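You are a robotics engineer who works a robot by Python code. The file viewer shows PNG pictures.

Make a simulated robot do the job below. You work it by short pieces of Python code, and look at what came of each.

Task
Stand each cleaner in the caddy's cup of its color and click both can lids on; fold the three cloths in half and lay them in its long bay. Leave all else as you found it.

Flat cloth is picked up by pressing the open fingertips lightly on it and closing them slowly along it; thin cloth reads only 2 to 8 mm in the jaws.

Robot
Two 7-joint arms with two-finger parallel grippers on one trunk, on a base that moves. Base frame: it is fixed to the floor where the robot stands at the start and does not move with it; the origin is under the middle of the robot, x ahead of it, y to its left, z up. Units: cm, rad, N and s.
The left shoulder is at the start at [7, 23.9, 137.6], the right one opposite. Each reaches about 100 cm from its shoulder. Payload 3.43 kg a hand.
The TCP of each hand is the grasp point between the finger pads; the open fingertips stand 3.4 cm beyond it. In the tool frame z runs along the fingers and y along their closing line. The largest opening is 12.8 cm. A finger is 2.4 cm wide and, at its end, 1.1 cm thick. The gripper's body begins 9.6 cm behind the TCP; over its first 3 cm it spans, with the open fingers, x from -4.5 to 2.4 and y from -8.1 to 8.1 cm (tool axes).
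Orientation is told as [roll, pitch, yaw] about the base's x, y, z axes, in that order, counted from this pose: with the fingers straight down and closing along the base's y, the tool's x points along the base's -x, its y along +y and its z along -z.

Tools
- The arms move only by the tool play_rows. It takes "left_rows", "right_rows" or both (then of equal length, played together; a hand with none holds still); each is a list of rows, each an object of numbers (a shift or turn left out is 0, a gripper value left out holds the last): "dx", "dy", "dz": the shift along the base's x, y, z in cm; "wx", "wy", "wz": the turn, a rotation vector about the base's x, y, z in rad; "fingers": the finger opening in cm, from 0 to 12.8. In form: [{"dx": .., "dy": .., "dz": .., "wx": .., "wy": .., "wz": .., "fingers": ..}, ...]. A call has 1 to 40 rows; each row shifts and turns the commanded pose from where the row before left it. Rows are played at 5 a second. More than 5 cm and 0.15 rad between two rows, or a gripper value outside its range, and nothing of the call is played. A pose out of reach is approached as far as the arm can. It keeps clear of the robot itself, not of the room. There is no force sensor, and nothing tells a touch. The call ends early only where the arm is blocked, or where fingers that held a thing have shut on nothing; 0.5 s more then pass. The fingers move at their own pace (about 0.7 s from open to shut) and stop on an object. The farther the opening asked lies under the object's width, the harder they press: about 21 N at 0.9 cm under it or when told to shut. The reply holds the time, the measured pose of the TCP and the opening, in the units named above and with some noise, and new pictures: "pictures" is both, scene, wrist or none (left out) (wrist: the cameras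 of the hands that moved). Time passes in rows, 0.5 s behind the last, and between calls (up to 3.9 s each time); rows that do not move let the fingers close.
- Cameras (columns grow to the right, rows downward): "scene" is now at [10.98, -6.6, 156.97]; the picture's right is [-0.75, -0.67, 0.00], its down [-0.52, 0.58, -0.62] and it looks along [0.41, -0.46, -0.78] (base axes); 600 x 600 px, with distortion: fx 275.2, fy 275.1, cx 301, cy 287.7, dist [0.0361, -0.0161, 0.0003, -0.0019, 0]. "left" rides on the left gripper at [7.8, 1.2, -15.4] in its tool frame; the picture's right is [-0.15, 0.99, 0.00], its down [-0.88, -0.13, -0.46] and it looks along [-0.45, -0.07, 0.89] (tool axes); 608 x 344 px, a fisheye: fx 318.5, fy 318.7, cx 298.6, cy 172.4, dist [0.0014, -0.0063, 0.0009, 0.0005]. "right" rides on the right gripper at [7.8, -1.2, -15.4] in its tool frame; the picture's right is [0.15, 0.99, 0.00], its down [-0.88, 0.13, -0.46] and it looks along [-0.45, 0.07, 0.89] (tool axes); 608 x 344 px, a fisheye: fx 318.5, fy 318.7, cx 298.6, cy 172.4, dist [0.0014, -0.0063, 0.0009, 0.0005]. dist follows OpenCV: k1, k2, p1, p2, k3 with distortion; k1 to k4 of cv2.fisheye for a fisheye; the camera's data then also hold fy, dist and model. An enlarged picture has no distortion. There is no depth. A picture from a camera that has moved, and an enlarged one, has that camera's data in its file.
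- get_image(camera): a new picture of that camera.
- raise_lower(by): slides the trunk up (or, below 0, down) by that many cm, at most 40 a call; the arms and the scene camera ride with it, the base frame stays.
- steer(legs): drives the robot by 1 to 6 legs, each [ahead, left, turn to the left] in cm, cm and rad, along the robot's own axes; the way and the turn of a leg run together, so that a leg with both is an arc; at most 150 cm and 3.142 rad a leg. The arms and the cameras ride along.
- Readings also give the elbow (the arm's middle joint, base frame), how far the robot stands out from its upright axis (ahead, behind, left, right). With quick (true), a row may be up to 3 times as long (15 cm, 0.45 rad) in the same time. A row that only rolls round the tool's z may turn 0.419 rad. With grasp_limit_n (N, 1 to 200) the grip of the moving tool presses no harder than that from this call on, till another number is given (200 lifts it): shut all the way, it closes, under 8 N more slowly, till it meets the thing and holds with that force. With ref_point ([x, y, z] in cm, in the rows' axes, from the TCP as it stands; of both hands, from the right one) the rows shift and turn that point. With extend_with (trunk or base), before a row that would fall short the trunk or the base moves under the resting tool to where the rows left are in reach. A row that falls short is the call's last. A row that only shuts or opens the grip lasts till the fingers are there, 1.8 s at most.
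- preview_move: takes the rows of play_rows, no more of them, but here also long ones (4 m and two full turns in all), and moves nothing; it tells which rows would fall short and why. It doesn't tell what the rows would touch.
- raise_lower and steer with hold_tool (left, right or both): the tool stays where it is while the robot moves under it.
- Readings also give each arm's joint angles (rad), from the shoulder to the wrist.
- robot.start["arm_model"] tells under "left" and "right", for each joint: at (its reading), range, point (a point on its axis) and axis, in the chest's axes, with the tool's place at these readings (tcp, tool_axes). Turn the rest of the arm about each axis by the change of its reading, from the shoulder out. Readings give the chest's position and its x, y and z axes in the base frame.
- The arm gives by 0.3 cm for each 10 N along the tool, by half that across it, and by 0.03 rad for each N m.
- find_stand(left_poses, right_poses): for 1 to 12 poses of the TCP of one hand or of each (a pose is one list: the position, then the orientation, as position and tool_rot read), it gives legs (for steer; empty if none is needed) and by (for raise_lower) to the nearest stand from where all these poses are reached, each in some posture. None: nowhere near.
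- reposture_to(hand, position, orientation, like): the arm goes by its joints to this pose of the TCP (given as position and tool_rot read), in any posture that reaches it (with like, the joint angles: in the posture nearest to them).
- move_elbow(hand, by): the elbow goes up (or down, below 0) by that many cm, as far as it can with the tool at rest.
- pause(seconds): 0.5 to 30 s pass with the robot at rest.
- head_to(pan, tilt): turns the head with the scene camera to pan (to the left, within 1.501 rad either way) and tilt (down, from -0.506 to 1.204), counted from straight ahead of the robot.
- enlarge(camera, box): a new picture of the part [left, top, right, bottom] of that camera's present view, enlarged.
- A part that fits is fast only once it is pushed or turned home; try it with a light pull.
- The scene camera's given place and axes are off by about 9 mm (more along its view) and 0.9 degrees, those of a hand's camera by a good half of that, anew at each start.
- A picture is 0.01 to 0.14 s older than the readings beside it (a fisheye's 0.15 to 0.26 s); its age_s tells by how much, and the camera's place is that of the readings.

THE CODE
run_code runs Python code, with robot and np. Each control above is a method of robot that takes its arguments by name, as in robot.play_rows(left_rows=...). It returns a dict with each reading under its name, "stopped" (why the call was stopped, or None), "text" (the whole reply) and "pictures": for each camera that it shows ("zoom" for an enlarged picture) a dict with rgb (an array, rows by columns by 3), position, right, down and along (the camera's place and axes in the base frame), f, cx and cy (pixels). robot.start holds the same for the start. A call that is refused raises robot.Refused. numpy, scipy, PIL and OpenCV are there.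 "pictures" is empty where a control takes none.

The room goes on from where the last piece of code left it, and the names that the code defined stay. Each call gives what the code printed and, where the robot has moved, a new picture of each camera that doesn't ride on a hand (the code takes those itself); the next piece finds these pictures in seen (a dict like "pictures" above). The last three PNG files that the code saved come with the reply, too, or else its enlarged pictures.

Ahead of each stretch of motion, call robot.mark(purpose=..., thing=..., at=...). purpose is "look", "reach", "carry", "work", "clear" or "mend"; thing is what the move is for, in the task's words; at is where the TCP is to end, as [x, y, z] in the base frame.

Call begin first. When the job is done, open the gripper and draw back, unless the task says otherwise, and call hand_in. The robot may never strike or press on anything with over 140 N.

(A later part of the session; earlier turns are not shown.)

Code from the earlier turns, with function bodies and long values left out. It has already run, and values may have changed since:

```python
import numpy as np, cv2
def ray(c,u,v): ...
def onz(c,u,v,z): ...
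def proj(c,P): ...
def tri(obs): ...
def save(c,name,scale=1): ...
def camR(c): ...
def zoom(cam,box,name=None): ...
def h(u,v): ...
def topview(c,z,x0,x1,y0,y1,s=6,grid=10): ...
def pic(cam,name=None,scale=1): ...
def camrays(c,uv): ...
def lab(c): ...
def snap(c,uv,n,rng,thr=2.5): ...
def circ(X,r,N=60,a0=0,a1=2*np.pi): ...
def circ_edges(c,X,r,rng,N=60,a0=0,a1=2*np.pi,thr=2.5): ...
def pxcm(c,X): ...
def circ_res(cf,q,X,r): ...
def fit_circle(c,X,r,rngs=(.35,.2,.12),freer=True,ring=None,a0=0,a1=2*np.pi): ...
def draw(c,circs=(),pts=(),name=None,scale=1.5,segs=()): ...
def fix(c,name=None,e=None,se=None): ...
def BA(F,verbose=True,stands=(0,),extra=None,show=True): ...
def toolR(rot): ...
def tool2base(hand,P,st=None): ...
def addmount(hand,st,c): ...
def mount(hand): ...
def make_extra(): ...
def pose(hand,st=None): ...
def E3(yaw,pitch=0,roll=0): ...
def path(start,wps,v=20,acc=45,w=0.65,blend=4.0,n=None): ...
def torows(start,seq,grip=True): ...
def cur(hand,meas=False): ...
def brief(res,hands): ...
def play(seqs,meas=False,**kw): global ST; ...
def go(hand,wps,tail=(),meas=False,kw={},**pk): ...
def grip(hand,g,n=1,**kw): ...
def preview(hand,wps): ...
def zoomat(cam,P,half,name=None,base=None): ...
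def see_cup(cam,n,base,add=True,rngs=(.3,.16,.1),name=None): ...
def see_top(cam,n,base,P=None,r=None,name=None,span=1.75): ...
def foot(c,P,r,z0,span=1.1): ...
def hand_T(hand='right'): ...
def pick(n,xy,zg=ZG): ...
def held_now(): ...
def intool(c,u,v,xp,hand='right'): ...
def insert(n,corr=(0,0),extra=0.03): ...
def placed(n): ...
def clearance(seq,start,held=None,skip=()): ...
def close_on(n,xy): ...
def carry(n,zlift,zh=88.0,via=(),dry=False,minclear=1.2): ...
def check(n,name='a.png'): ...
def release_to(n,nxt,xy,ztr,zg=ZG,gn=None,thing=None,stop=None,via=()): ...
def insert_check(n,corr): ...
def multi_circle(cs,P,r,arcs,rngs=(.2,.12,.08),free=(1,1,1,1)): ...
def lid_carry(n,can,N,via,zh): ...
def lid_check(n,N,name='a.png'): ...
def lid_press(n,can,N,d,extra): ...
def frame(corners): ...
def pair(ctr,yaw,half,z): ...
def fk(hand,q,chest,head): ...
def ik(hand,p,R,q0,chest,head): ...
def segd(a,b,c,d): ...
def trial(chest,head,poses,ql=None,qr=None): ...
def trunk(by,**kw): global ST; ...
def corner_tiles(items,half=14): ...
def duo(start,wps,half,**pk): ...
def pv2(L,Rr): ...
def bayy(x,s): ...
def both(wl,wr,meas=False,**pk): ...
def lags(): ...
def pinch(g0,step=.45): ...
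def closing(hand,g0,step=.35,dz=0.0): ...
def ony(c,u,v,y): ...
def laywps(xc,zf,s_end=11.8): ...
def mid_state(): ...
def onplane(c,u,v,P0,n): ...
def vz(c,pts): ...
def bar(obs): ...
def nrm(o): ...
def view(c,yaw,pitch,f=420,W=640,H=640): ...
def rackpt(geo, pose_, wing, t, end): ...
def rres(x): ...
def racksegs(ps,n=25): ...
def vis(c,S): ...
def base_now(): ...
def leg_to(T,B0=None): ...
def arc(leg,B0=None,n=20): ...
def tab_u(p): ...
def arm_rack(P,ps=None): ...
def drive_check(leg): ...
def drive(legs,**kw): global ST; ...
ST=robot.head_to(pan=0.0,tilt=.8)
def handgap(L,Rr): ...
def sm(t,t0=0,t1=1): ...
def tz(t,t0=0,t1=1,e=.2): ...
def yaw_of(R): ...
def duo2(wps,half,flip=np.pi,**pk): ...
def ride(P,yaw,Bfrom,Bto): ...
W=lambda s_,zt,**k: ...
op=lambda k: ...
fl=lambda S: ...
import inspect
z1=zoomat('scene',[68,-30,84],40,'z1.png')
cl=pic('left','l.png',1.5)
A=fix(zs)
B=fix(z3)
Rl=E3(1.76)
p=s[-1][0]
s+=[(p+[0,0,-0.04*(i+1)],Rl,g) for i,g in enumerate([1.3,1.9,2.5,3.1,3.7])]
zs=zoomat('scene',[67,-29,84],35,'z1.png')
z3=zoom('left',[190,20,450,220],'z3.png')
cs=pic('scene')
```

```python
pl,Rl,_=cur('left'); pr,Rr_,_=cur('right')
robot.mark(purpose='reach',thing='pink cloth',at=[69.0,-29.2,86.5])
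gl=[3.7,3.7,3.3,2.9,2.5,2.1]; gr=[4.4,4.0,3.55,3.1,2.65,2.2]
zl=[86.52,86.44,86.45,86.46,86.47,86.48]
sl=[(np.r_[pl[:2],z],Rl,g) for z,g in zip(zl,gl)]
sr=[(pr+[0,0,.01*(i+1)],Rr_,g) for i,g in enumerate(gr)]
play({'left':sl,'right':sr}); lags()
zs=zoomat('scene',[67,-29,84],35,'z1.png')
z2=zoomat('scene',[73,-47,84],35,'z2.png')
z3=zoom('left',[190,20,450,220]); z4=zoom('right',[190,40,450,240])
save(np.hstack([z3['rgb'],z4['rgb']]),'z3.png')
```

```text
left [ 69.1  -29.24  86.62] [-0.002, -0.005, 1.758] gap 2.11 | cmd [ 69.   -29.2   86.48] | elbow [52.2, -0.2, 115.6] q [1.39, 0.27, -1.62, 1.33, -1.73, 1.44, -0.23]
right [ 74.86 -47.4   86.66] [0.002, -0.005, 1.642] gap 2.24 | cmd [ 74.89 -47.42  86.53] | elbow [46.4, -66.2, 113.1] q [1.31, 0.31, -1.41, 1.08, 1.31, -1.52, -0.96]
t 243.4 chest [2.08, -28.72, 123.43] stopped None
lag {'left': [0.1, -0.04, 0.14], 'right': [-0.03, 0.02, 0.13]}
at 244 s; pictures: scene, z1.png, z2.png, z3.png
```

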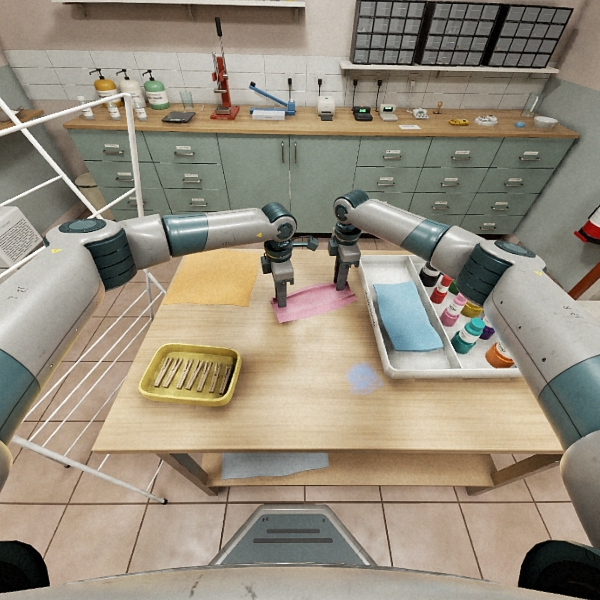

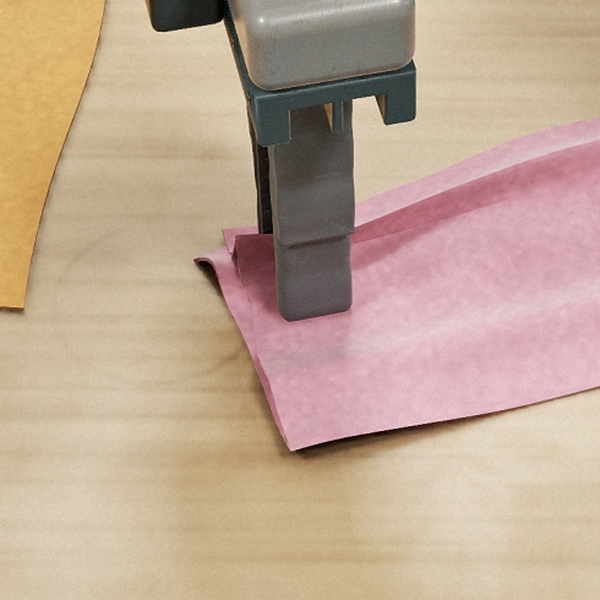

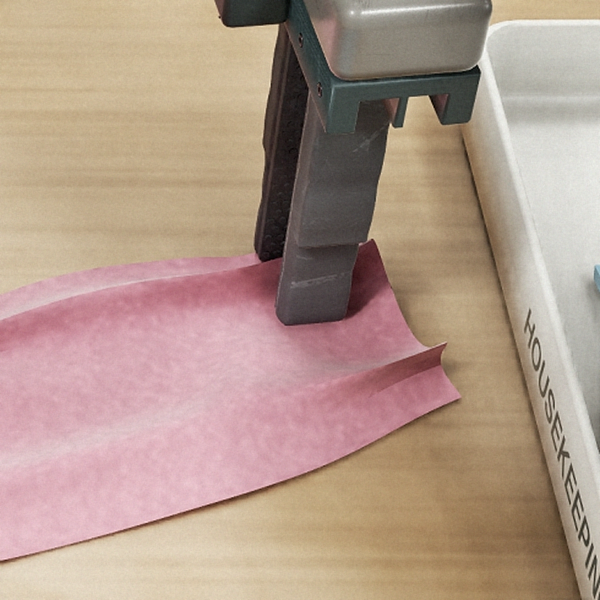

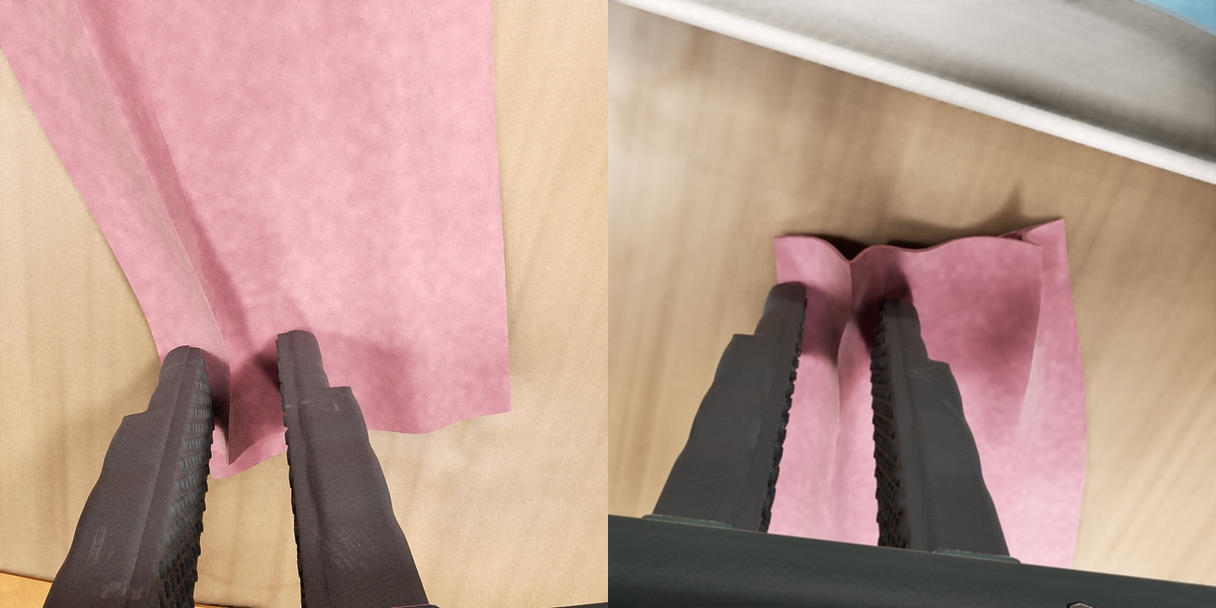

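```python
pl,Rl,_=cur('left'); pr,Rr_,_=cur('right')
gs=[1.75,1.4,1.0,.5,0,0]
sl=[(pl+[0,0,.01*(i+1)],Rl,g) for i,g in enumerate(gs)]
sr=[(pr+[0,0,.01*(i+1)],Rr_,g) for i,g in enumerate(gs)]
play({'left':sl,'right':sr}); lags()
zs=zoomat('scene',[67,-29,84],35,'z1.png')
z2=zoomat('scene',[73,-47,84],35,'z2.png')
z3=zoom('left',[190,20,450,220]); z4=zoom('right',[190,40,450,240])
save(np.hstack([z3['rgb'],z4['rgb']]),'z3.png')
```

```text
left [ 69.12 -29.23  86.69] [0.003, 0.0, 1.759] gap 0.84 | cmd [ 69.   -29.2   86.54] | elbow [52.2, -0.1, 115.5] q [1.39, 0.27, -1.62, 1.33, -1.72, 1.44, -0.23]
right [ 74.83 -47.37  86.67] [0.004, -0.003, 1.644] gap 0.63 | cmd [ 74.89 -47.42  86.59] | elbow [46.4, -66.1, 113.1] q [1.31, 0.31, -1.41, 1.08, 1.31, -1.52, -0.96]
t 250.4 chest [2.07, -28.72, 123.43] stopped None
lag {'left': [0.12, -0.03, 0.15], 'right': [-0.06, 0.05, 0.08]}
at 250 s; pictures: scene, z1.png, z2.png, z3.png
```

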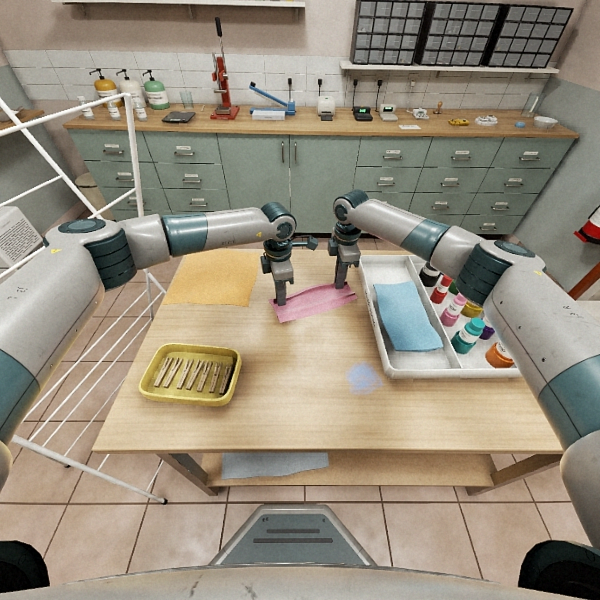

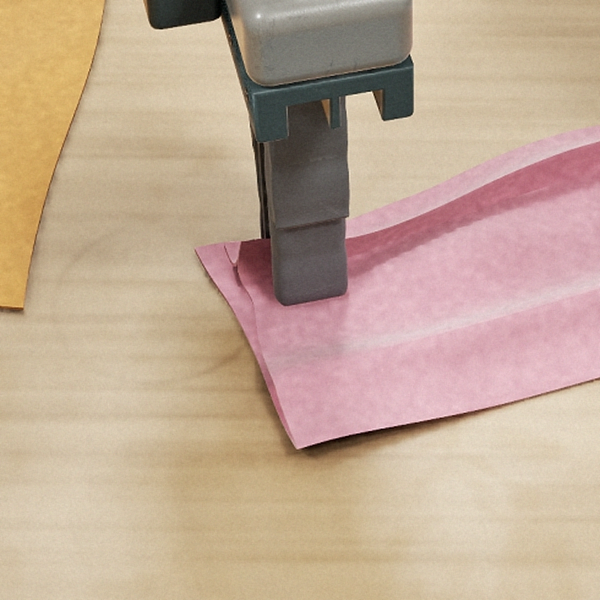

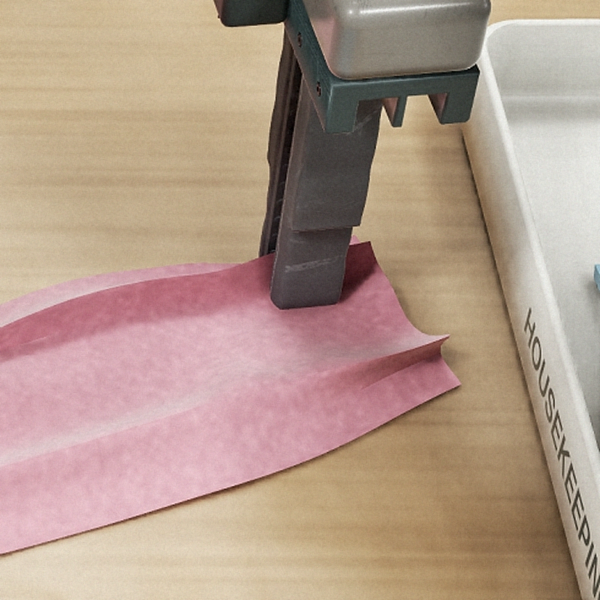

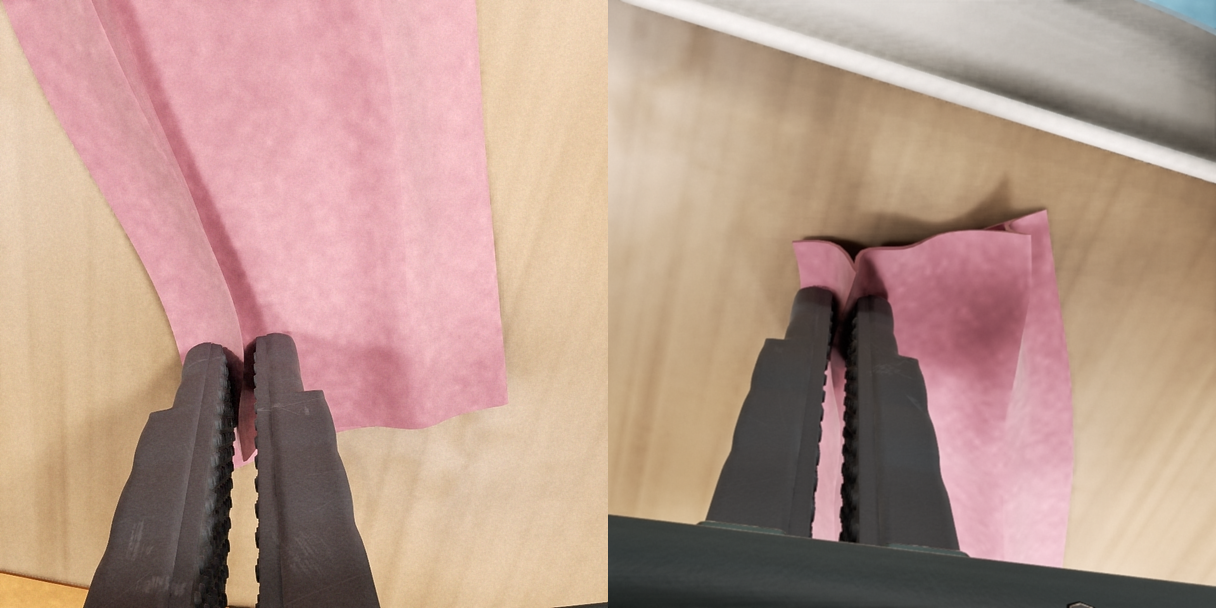

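```python
pl,Rl,_=cur('left'); pr,Rr_,_=cur('right'); d=pr-pl; ly=np.arctan2(d[1],d[0]); HALF=np.linalg.norm(d[:2])/2; print(ly,HALF)
ctr=(pl+pr)/2+[-3.5,-1.0,0]; ly2=ly+0.06
a,b=pair(ctr,ly2,HALF+.1,101.0); Rh=E3(ly2+np.pi)
robot.mark(purpose='carry',thing='pink cloth',at=[float(x) for x in b])
both([dict(p=pl+[-.3,-.1,4],R=E3(1.83),g=0,v=8,b=2),dict(p=a,R=Rh,g=0,v=12)],[dict(p=pr+[-.3,-.1,4],R=E3(1.8),g=0,v=8,b=2),dict(p=b,R=Rh,g=0,v=12)])
zs=zoomat('scene',(a+b)/2+[0,0,-8],75,'z1.png')
cl=pic('left'); cr=pic('right'); save(np.vstack([cl['rgb'],cr['rgb']]),'hands.png',1.5)
```

```text
-1.2580825450710886 9.572784573330294
left [ 64.99 -30.32 100.95] [0.002, 0.0, 1.937] gap 0.27 | cmd [ 64.92 -30.3  101.  ] | elbow [52.7, 1.5, 123.2] q [1.56, 0.31, -1.52, 1.55, -1.58, 1.62, 0.11]
right [ 71.94 -48.36 100.91] [-0.002, -0.005, 1.939] gap 0.32 | cmd [ 71.97 -48.32 101.  ] | elbow [46.0, -70.4, 120.3] q [1.48, 0.42, -1.36, 1.32, 1.44, -1.71, -1.13]
t 253.4 chest [2.2, -28.76, 123.41] stopped None
at 253 s; pictures: scene, z1.png, hands.png
```

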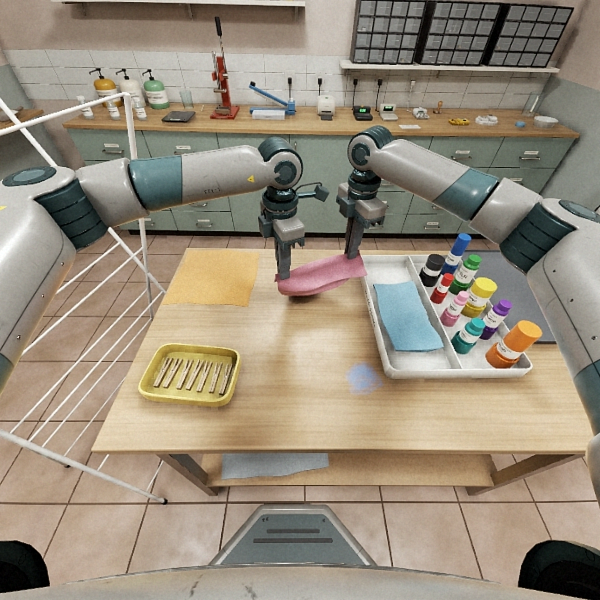

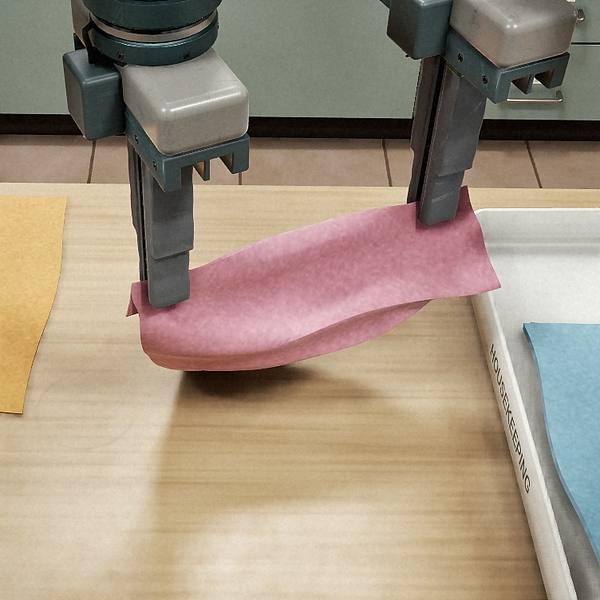

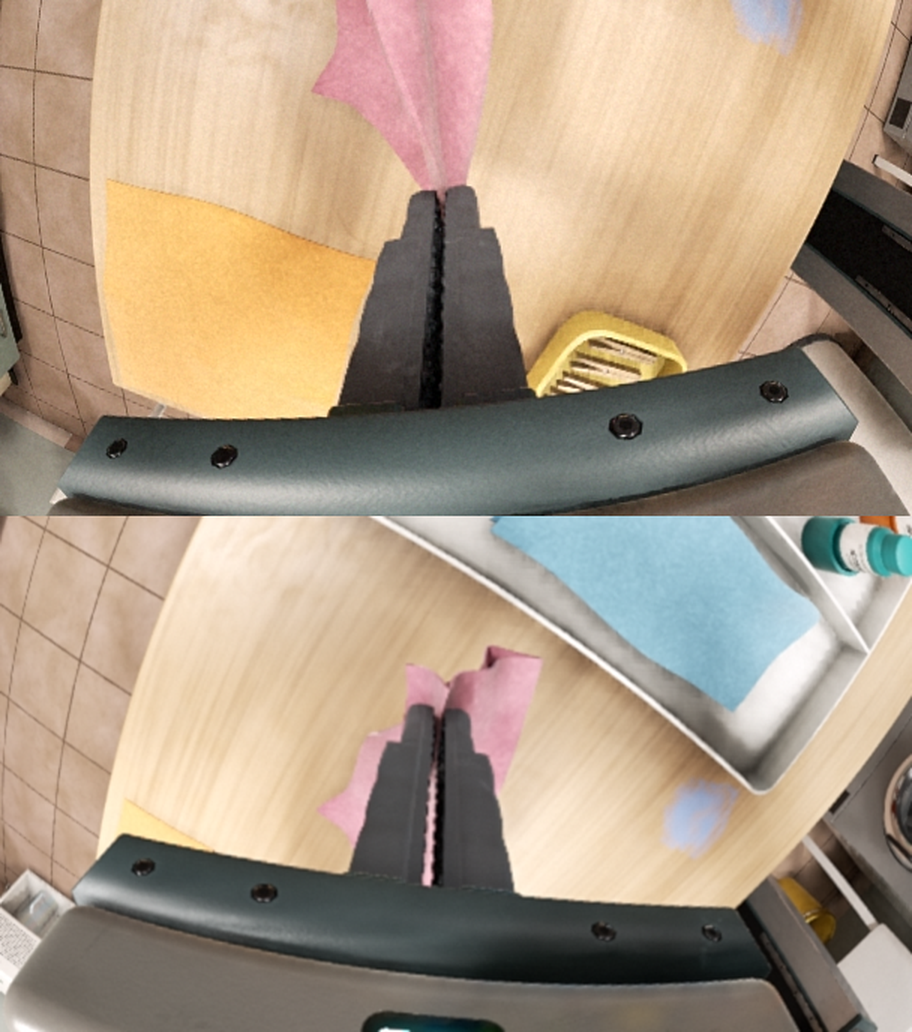

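```python
z3=zoom('left',[170,0,390,170]); z4=zoom('right',[190,60,410,240])
save(np.hstack([z3['rgb'],z4['rgb']]),'z3.png')
z1=zoomat('scene',a+[0,0,-7],30); z2=zoomat('scene',b+[0,0,-7],30)
save(np.hstack([z1['rgb'],z2['rgb']]),'z1.png')
print(tri([(fix(cl),311/1.5,92/1.5),(fix(cr),318/1.5,(810-516)/1.5)]))
```

```text
(array([ 74.93, -31.59,  82.53]), [0.06, 0.06])
at 253 s; pictures: z3.png, z1.png
```

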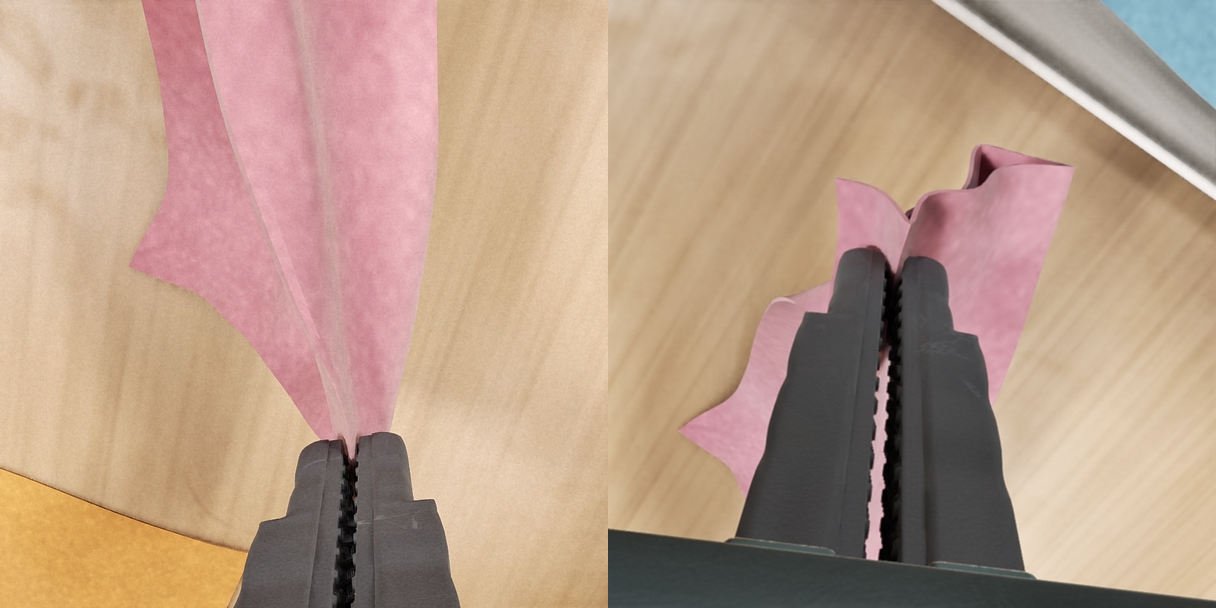

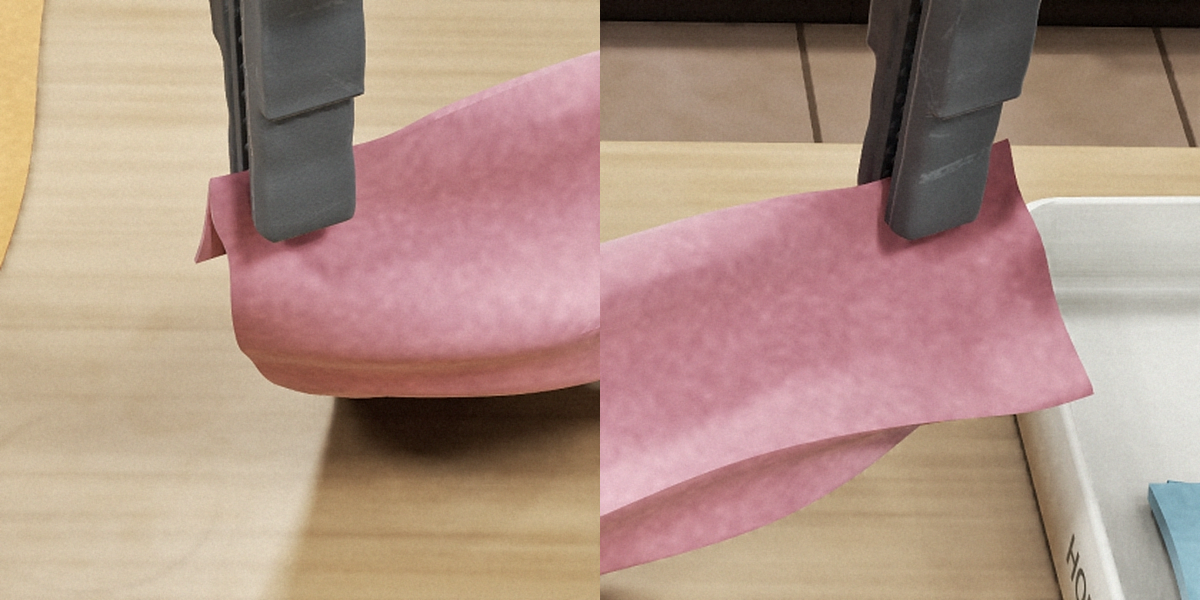

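```python
robot.mark(purpose='mend',thing='pink cloth',at=[72,-48.3,112])
trunk(11)
a=pose('left')[0]; b=pose('right')[0]
zs=zoomat('scene',(a+b)/2+[0,0,-10],75,'z1.png')
z3=zoom('left',[170,0,410,200]); z4=zoom('right',[190,60,430,260])
save(np.hstack([z3['rgb'],z4['rgb']]),'z3.png')
```

```text
left [ 65.01 -30.38 111.8 ] [0.003, 0.0, 1.937] gap 0.27 | cmd [ 65.01 -30.38 111.8 ] | elbow [52.7, 1.5, 134.4] q [1.56, 0.31, -1.52, 1.55, -1.58, 1.61, 0.11]
right [ 72.05 -48.4  111.8 ] [-0.002, -0.005, 1.939] gap 0.32 | cmd [ 72.05 -48.4  111.8 ] | elbow [46.0, -70.4, 131.5] q [1.48, 0.42, -1.36, 1.32, 1.44, -1.71, -1.13]
t 255.4 chest [2.31, -28.79, 134.64] stopped None
at 255 s; pictures: scene, z1.png, z3.png
```

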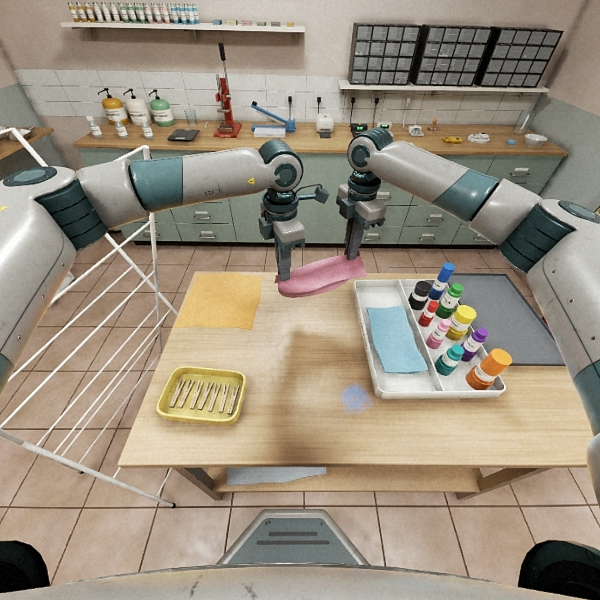

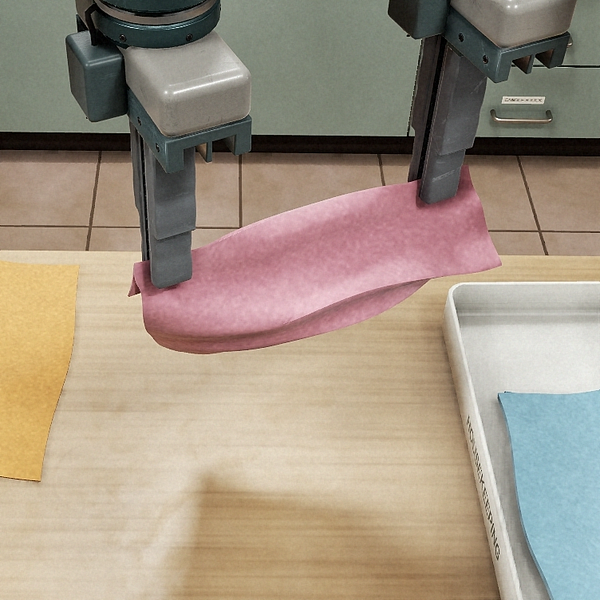

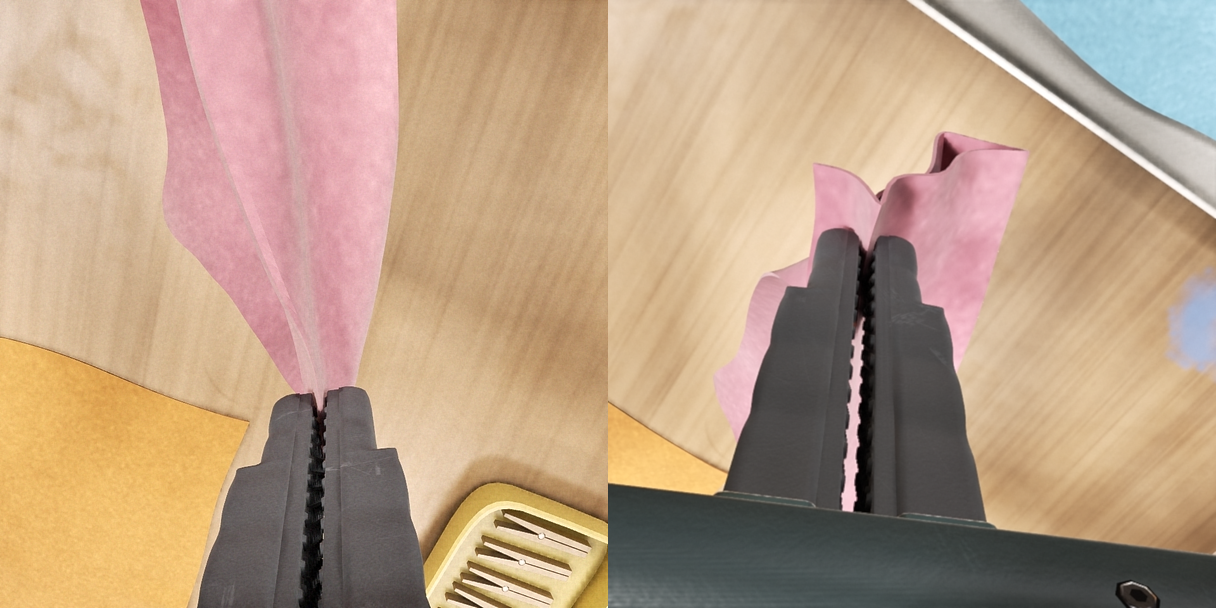

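```python
from scipy.spatial.transform import Rotation as Rot
def swing(Lp,ly,th,r):
    d=np.array([np.cos(ly),np.sin(ly),0]); n=np.array([-np.sin(ly),np.cos(ly),0])
    Rh=E3(ly+np.pi); Rr=Rot.from_rotvec(n*th)*Rh
    pin=np.array(Lp)+[0,0,-2.3]+r*(np.cos(th)*d-np.sin(th)*np.array([0,0,1.]))
    zt=Rot.from_rotvec(n*th).apply([0,0,-1.])
    return (np.array(Lp,float),Rh),(pin-2.3*zt,Rr)
L0=cur('left')[0]; R0=cur('right')[0]; d=R0-L0; ly0=np.arctan2(d[1],d[0]); r0=np.linalg.norm(d)
N=14; L=[];Rr=[]
for i in range(1,N+1):
    t=i/N; t=t*t*(3-2*t)
    l,r=swing(L0+(np.array([62,-30,118.5])-L0)*t,ly0+(-1.45-ly0)*t,1.13*t,r0+(17.9-r0)*t)
    L.append((*l,0.)); Rr.append((*r,0.))
print(L[-1][0],Rr[-1][0]); print(pv2(L,Rr))
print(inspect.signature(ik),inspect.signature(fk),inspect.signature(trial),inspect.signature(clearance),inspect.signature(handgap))
print(max((Rr[i+1][1]*Rr[i][1].inv()).magnitude() for i in range(N-1)))
```

```text
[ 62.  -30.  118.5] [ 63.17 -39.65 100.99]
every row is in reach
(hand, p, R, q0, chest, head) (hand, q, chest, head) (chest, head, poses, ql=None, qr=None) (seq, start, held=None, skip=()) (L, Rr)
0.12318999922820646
at 255 s; pictures: scene
```

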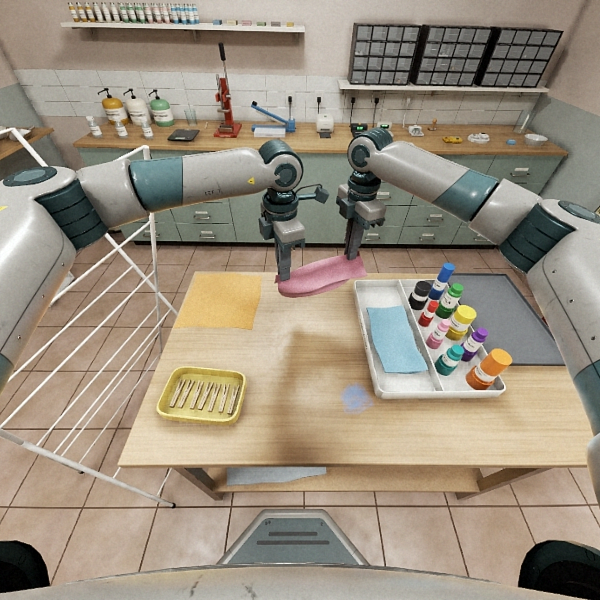

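```python
ch=np.array(ST['chest position']); hd=base_now()[2]
for hand,seq in (('left',L),('right',Rr)):
    q=np.array(ST[hand+'_joint angles'])
    for i,(p,R,g) in enumerate(seq):
        r=ik(hand,p,R,q,ch,hd); q=np.array(r[0]) if isinstance(r,tuple) else np.array(r)
        if i%4==1 or i==len(seq)-1:
            P=fk(hand,q,ch,hd)[0]
            print(hand,i,q.round(2),'elbow',np.round(P[3],1),'wrist',np.round(P[5],1),'rack',arm_rack(P))
```

```text
left 1 [ 1.56  0.3  -1.53  1.54 -1.58  1.61  0.1 ] elbow [ 53.2   1.4 134.4] wrist [ 64.8 -30.4 135.8] rack 8.5
left 5 [ 1.59  0.31 -1.51  1.58 -1.55  1.64  0.05] elbow [ 53.1   1.8 135.6] wrist [ 63.8 -30.2 138. ] rack 8.6
left 9 [ 1.62  0.32 -1.49  1.62 -1.51  1.67 -0.02] elbow [ 53.    2.2 137.2] wrist [ 62.6 -30.1 140.8] rack 9.0
left 13 [ 1.64  0.32 -1.47  1.63 -1.5   1.69 -0.06] elbow [ 52.9   2.3 137.9] wrist [ 62.  -30.  142.1] rack 9.3
right 1 [ 1.44  0.43 -1.34  1.3   1.47 -1.68 -1.15] elbow [ 46.  -70.9 130.4] wrist [ 72.2 -49.9 134.5] rack 46.1
right 5 [ 1.26  0.53 -1.2   1.32  1.67 -1.53 -1.19] elbow [ 42.6 -74.7 124.2] wrist [ 71.4 -57.3 127.4] rack 50.5
right 9 [ 0.99  0.58 -1.03  1.35  1.92 -1.32 -1.27] elbow [ 37.7 -76.3 115.7] wrist [ 68.  -61.2 116.5] rack 53.0
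right 13 [ 0.85  0.56 -0.94  1.37  2.04 -1.23 -1.35] elbow [ 35.3 -75.5 111.4] wrist [ 65.7 -60.8 111.1] rack 52.9
at 255 s; pictures: none, as the robot has not moved
```

```python
robot.mark(purpose='mend',thing='pink cloth',at=[float(x) for x in Rr[-1][0]])
play({'left':L,'right':Rr})
zs=zoomat('scene',[62,-35,103],70,'z1.png')
cl=pic('left'); cr=pic('right'); save(np.vstack([cl['rgb'],cr['rgb']]),'hands.png',1.5)
```

```text
left [ 61.96 -29.97 118.59] [-0.002, -0.002, 1.698] gap 0.27 | cmd [ 62.  -30.  118.5] | elbow [52.4, 2.5, 138.1] q [1.65, 0.33, -1.47, 1.65, -1.49, 1.69, -0.04]
right [ 63.09 -39.64 101.09] [0.002, -1.128, 1.695] gap 0.32 | cmd [ 63.17 -39.65 100.99] | elbow [35.0, -75.7, 111.3] q [0.86, 0.56, -0.94, 1.39, 2.02, -1.23, -1.33]
t 258.7 chest [2.19, -28.8, 134.53] stopped None
at 260 s; pictures: scene, z1.png, hands.png
```

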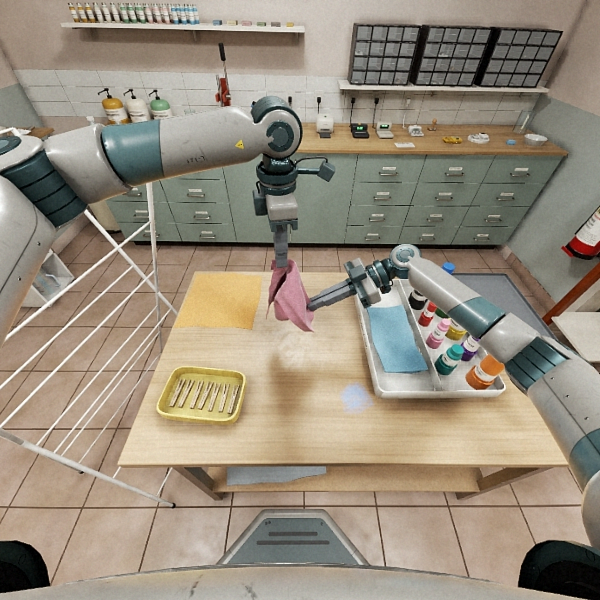

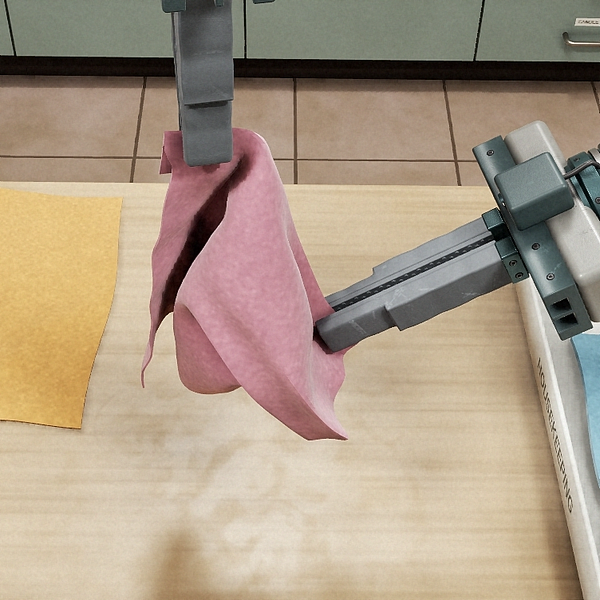

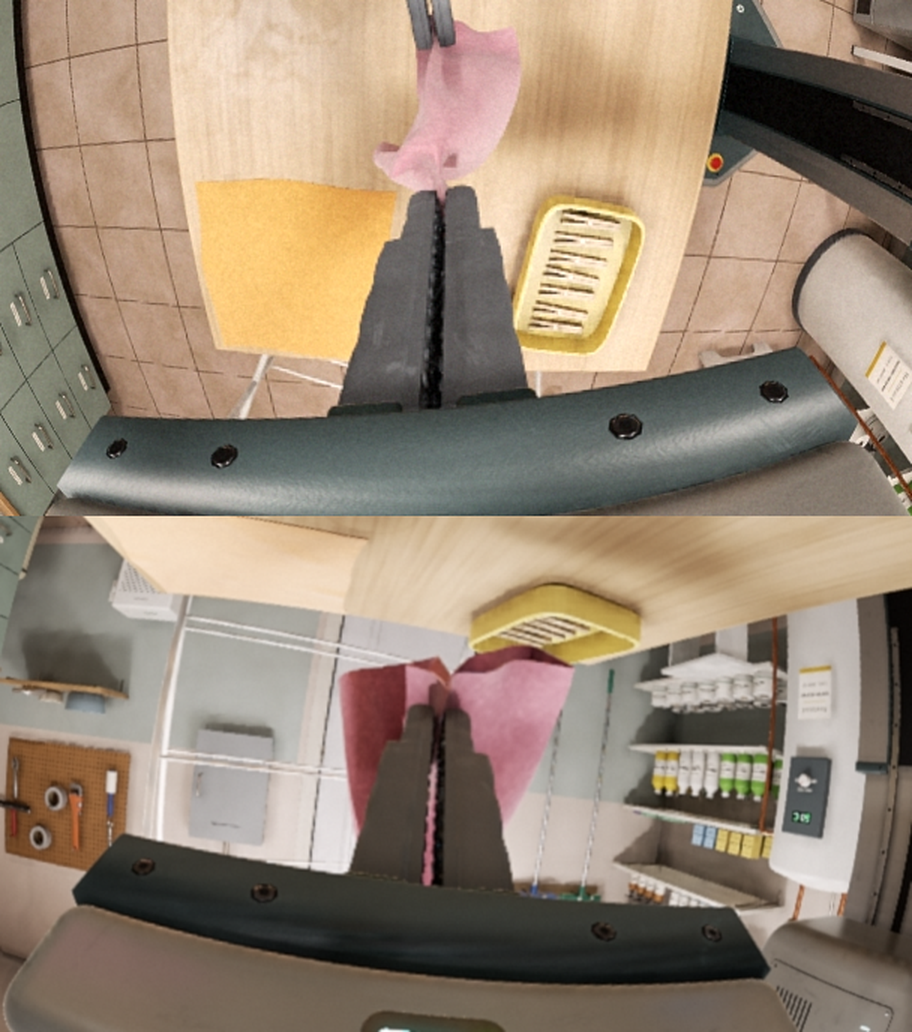

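```python
p,R,_=cur('right')
robot.mark(purpose='mend',thing='pink cloth',at=[float(x) for x in p])
play({'right':[(p,R,7.0)]+[(p+[0,0,.01*i],R,7.0) for i in range(1,4)]})
zs=zoomat('scene',[62,-35,103],70,'z1.png')
cl=pic('left'); cr=pic('right'); save(np.vstack([cl['rgb'],cr['rgb']]),'hands.png',1.5)
```

```text
right [ 63.14 -39.65 101.06] [0.005, -1.129, 1.691] gap 7.01 | cmd [ 63.17 -39.65 101.02] | elbow [35.0, -75.6, 111.3] q [0.86, 0.56, -0.94, 1.38, 2.03, -1.23, -1.33]
t 261.1 chest [2.19, -28.81, 134.53] stopped None
at 262 s; pictures: scene, z1.png, hands.png
```

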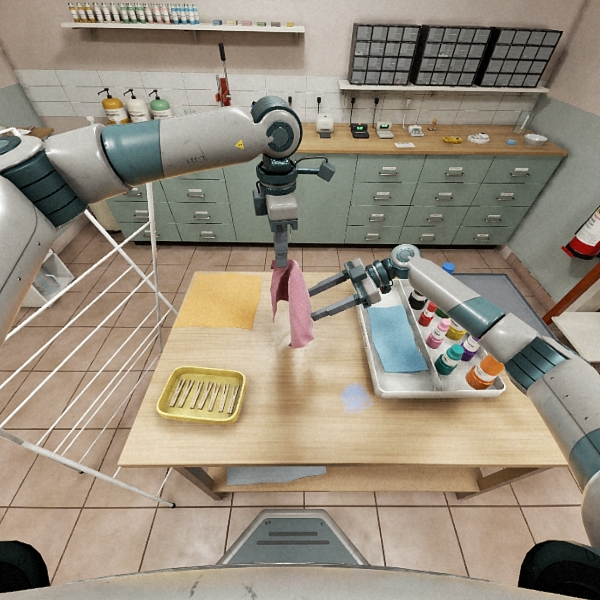

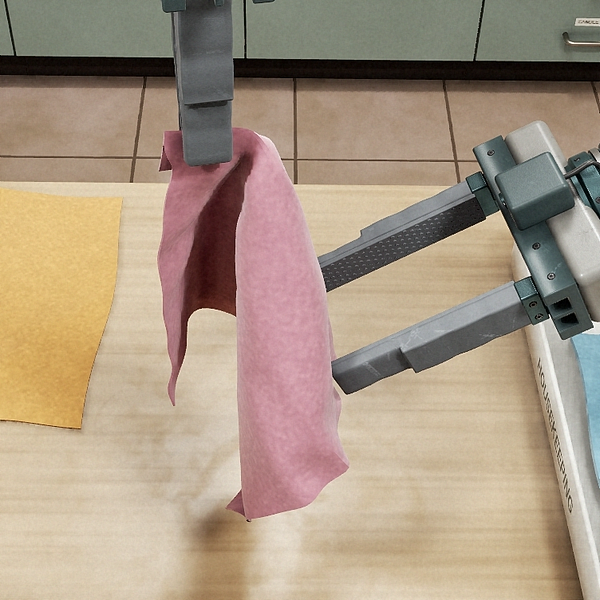

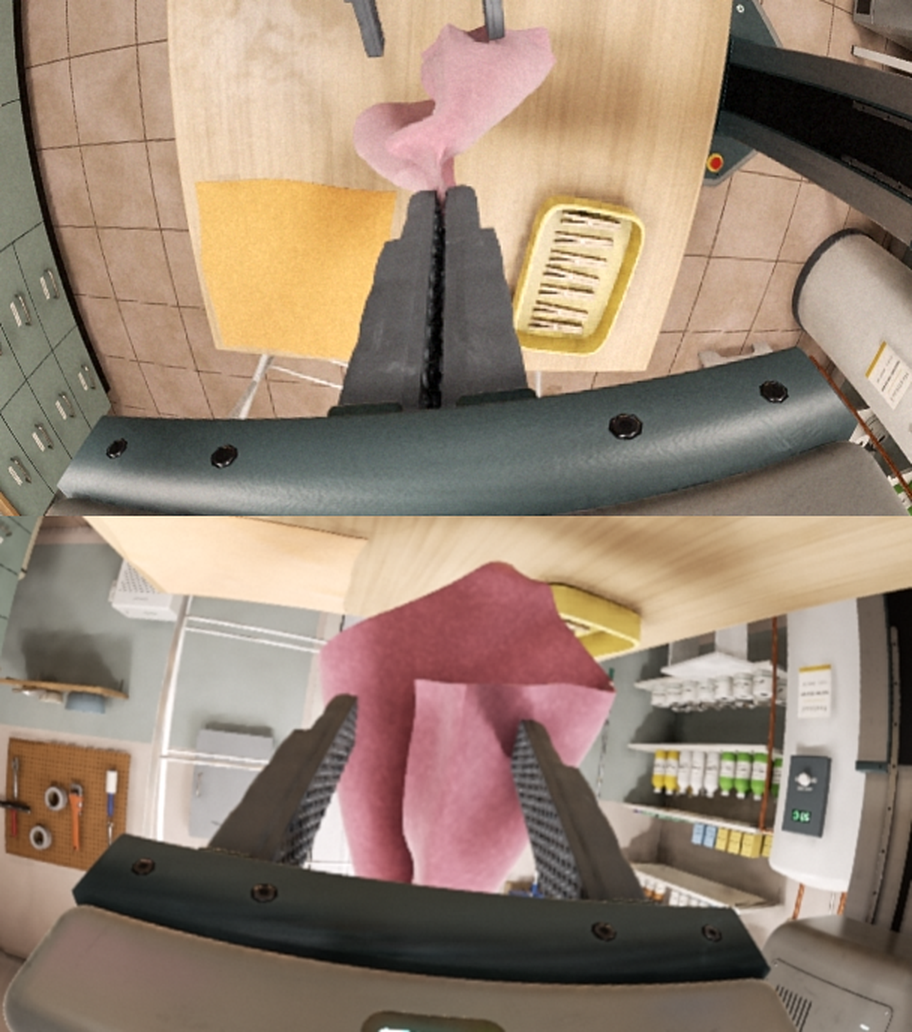

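```python
z3=zoom('left',[220,0,390,140]); z4=zoom('right',[190,10,430,260])
save(np.hstack([z3['rgb'],z4['rgb']]),'z3.png'); print(z3['rgb'].shape,z4['rgb'].shape)
print(robot.start['arm_model']['left']['joints'][-1] if 'joints' in robot.start['arm_model']['left'] else robot.start['arm_model']['left'].keys())
print(ST["left joints allow a turn about the tool's z of"] if "left joints allow a turn about the tool's z of" in ST else ST.keys())
```

```text
(608, 608, 3) (608, 608, 3)
dict_keys(['at', 'range', 'point', 'axis', 'slides', 'tcp', 'tool_axes'])
dict_keys(['stopped', 'text', 'clock', 'left_position', 'left_tool_rot', 'left_finger_gap', 'left_joint angles', 'left_elbow', 'right_position', 'right_tool_rot', 'right_finger_gap', 'right_joint angles', 'right_elbow', "right joints allow a turn about the tool's z of", 'trunk travel left (down, up)', 'robot x, y, heading', 'stands out', 'chest position', 'chest axes', 'head pan, tilt', 'pictures'])
at 265 s; pictures: z3.png
```

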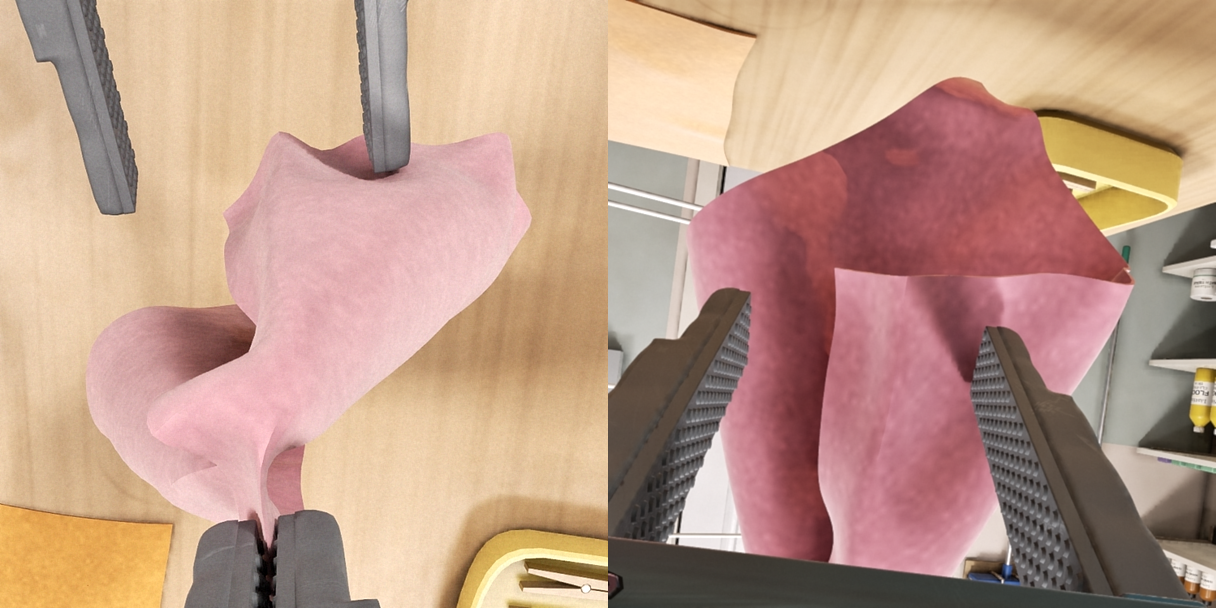

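```python
A=fix(z3);B=fix(z4)
print('TR',tri([(A,224,216),(B,227,268)]))
print('crest',tri([(A,277,132),(B,280,274)]))
print('fold',tri([(A,509,135),(B,525,287)]))
print('fold2',tri([(A,531,216),(B,520,268)]))
print('edge mid',tri([(A,226,275),(B,211,475)]))
print('rear',tri([(A,88,385),(B,82,225)]))
print(robot.start['arm_model']['left']['range'],robot.start['arm_model']['right']['range'])
```

```text
TR (array([ 63.78, -35.3 ,  97.15]), [0.03, 0.03])
crest (array([ 62.22, -37.66,  97.47]), [0.28, 0.28])
fold (array([ 54.52, -37.46,  96.58]), [0.06, 0.06])
fold2 (array([ 53.34, -34.97,  95.4 ]), [0.08, 0.08])
edge mid (array([ 63.33, -34.23, 104.  ]), [0.0, 0.0])
rear (array([ 69.11, -29.56,  95.47]), [0.06, 0.06])
[[-1.15192, 2.96706], [-0.40143, 2.56563], [-2.56563, 2.56563], [0.03491, 2.51327], [-2.86234, 2.86234], [-2.00713, 2.00713], [-3.00197, 3.00197]] [[-1.15192, 2.96706], [-0.40143, 2.56563], [-2.56563, 2.56563], [0.03491, 2.51327], [-2.86234, 2.86234], [-2.00713, 2.00713], [-3.00197, 3.00197]]
at 265 s; pictures: none, as the robot has not moved
```

```python
def Rsw(ly,th):
    n=np.array([-np.sin(ly),np.cos(ly),0]); return Rot.from_rotvec(n*th)*E3(ly+np.pi)
Rg=Rsw(-1.53,1.3)
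wl=[dict(p=[65,-29,121.5],R=E3(0.12),g=0,v=8)]
wr=[dict(p=[61.5,-43,103.5],R=Rsw(-1.5,1.22),g=5,v=9,b=2),dict(p=[58.7,-41.5,105.8],R=Rg,g=4.2,v=3)]
sl=path(cur('left'),wl); sr=path(cur('right'),wr); n=max(len(sl),len(sr)); print(n)
sl=path(cur('left'),wl,n=n); sr=path(cur('right'),wr,n=n); print(pv2(sl,sr))
robot.mark(purpose='mend',thing='pink cloth',at=[58.7,-41.5,105.8])
play({'left':sl,'right':sr})
```

```text
13
every row is in reach
left [ 64.89 -28.95 121.59] [0.002, -0.007, 0.124] gap 0.27 | cmd [ 65.  -29.  121.5] | elbow [52.4, 2.2, 138.7] q [1.66, 0.32, -1.4, 1.54, -1.5, 1.76, -1.71]
right [ 58.59 -41.53 105.88] [-0.016, -1.295, 1.625] gap 4.12 | cmd [ 58.7 -41.5 105.8] | elbow [29.4, -80.3, 110.1] q [0.73, 0.69, -0.83, 1.63, 2.14, -1.1, -1.28]
t 268.8 chest [2.16, -28.83, 134.46] stopped None
at 269 s; pictures: scene
```

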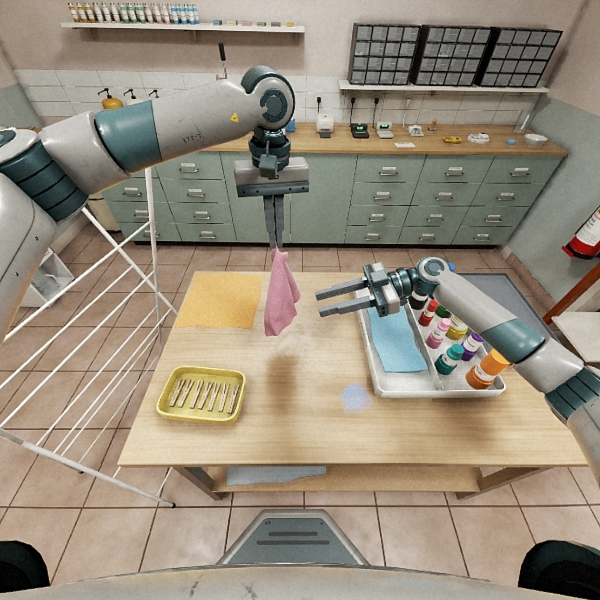

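```python
zs=zoomat('scene',[61,-32,105],60,'z1.png')
cl=pic('left'); cr=pic('right'); save(np.vstack([cl['rgb'],cr['rgb']]),'hands.png',1.5)
z3=zoomat('left',[60,-31,101],85); z4=zoomat('right',[60,-31,104],110)
save(np.hstack([z3['rgb'],z4['rgb']]),'z3.png')
```

```text
at 272 s; pictures: z1.png, hands.png, z3.png
```

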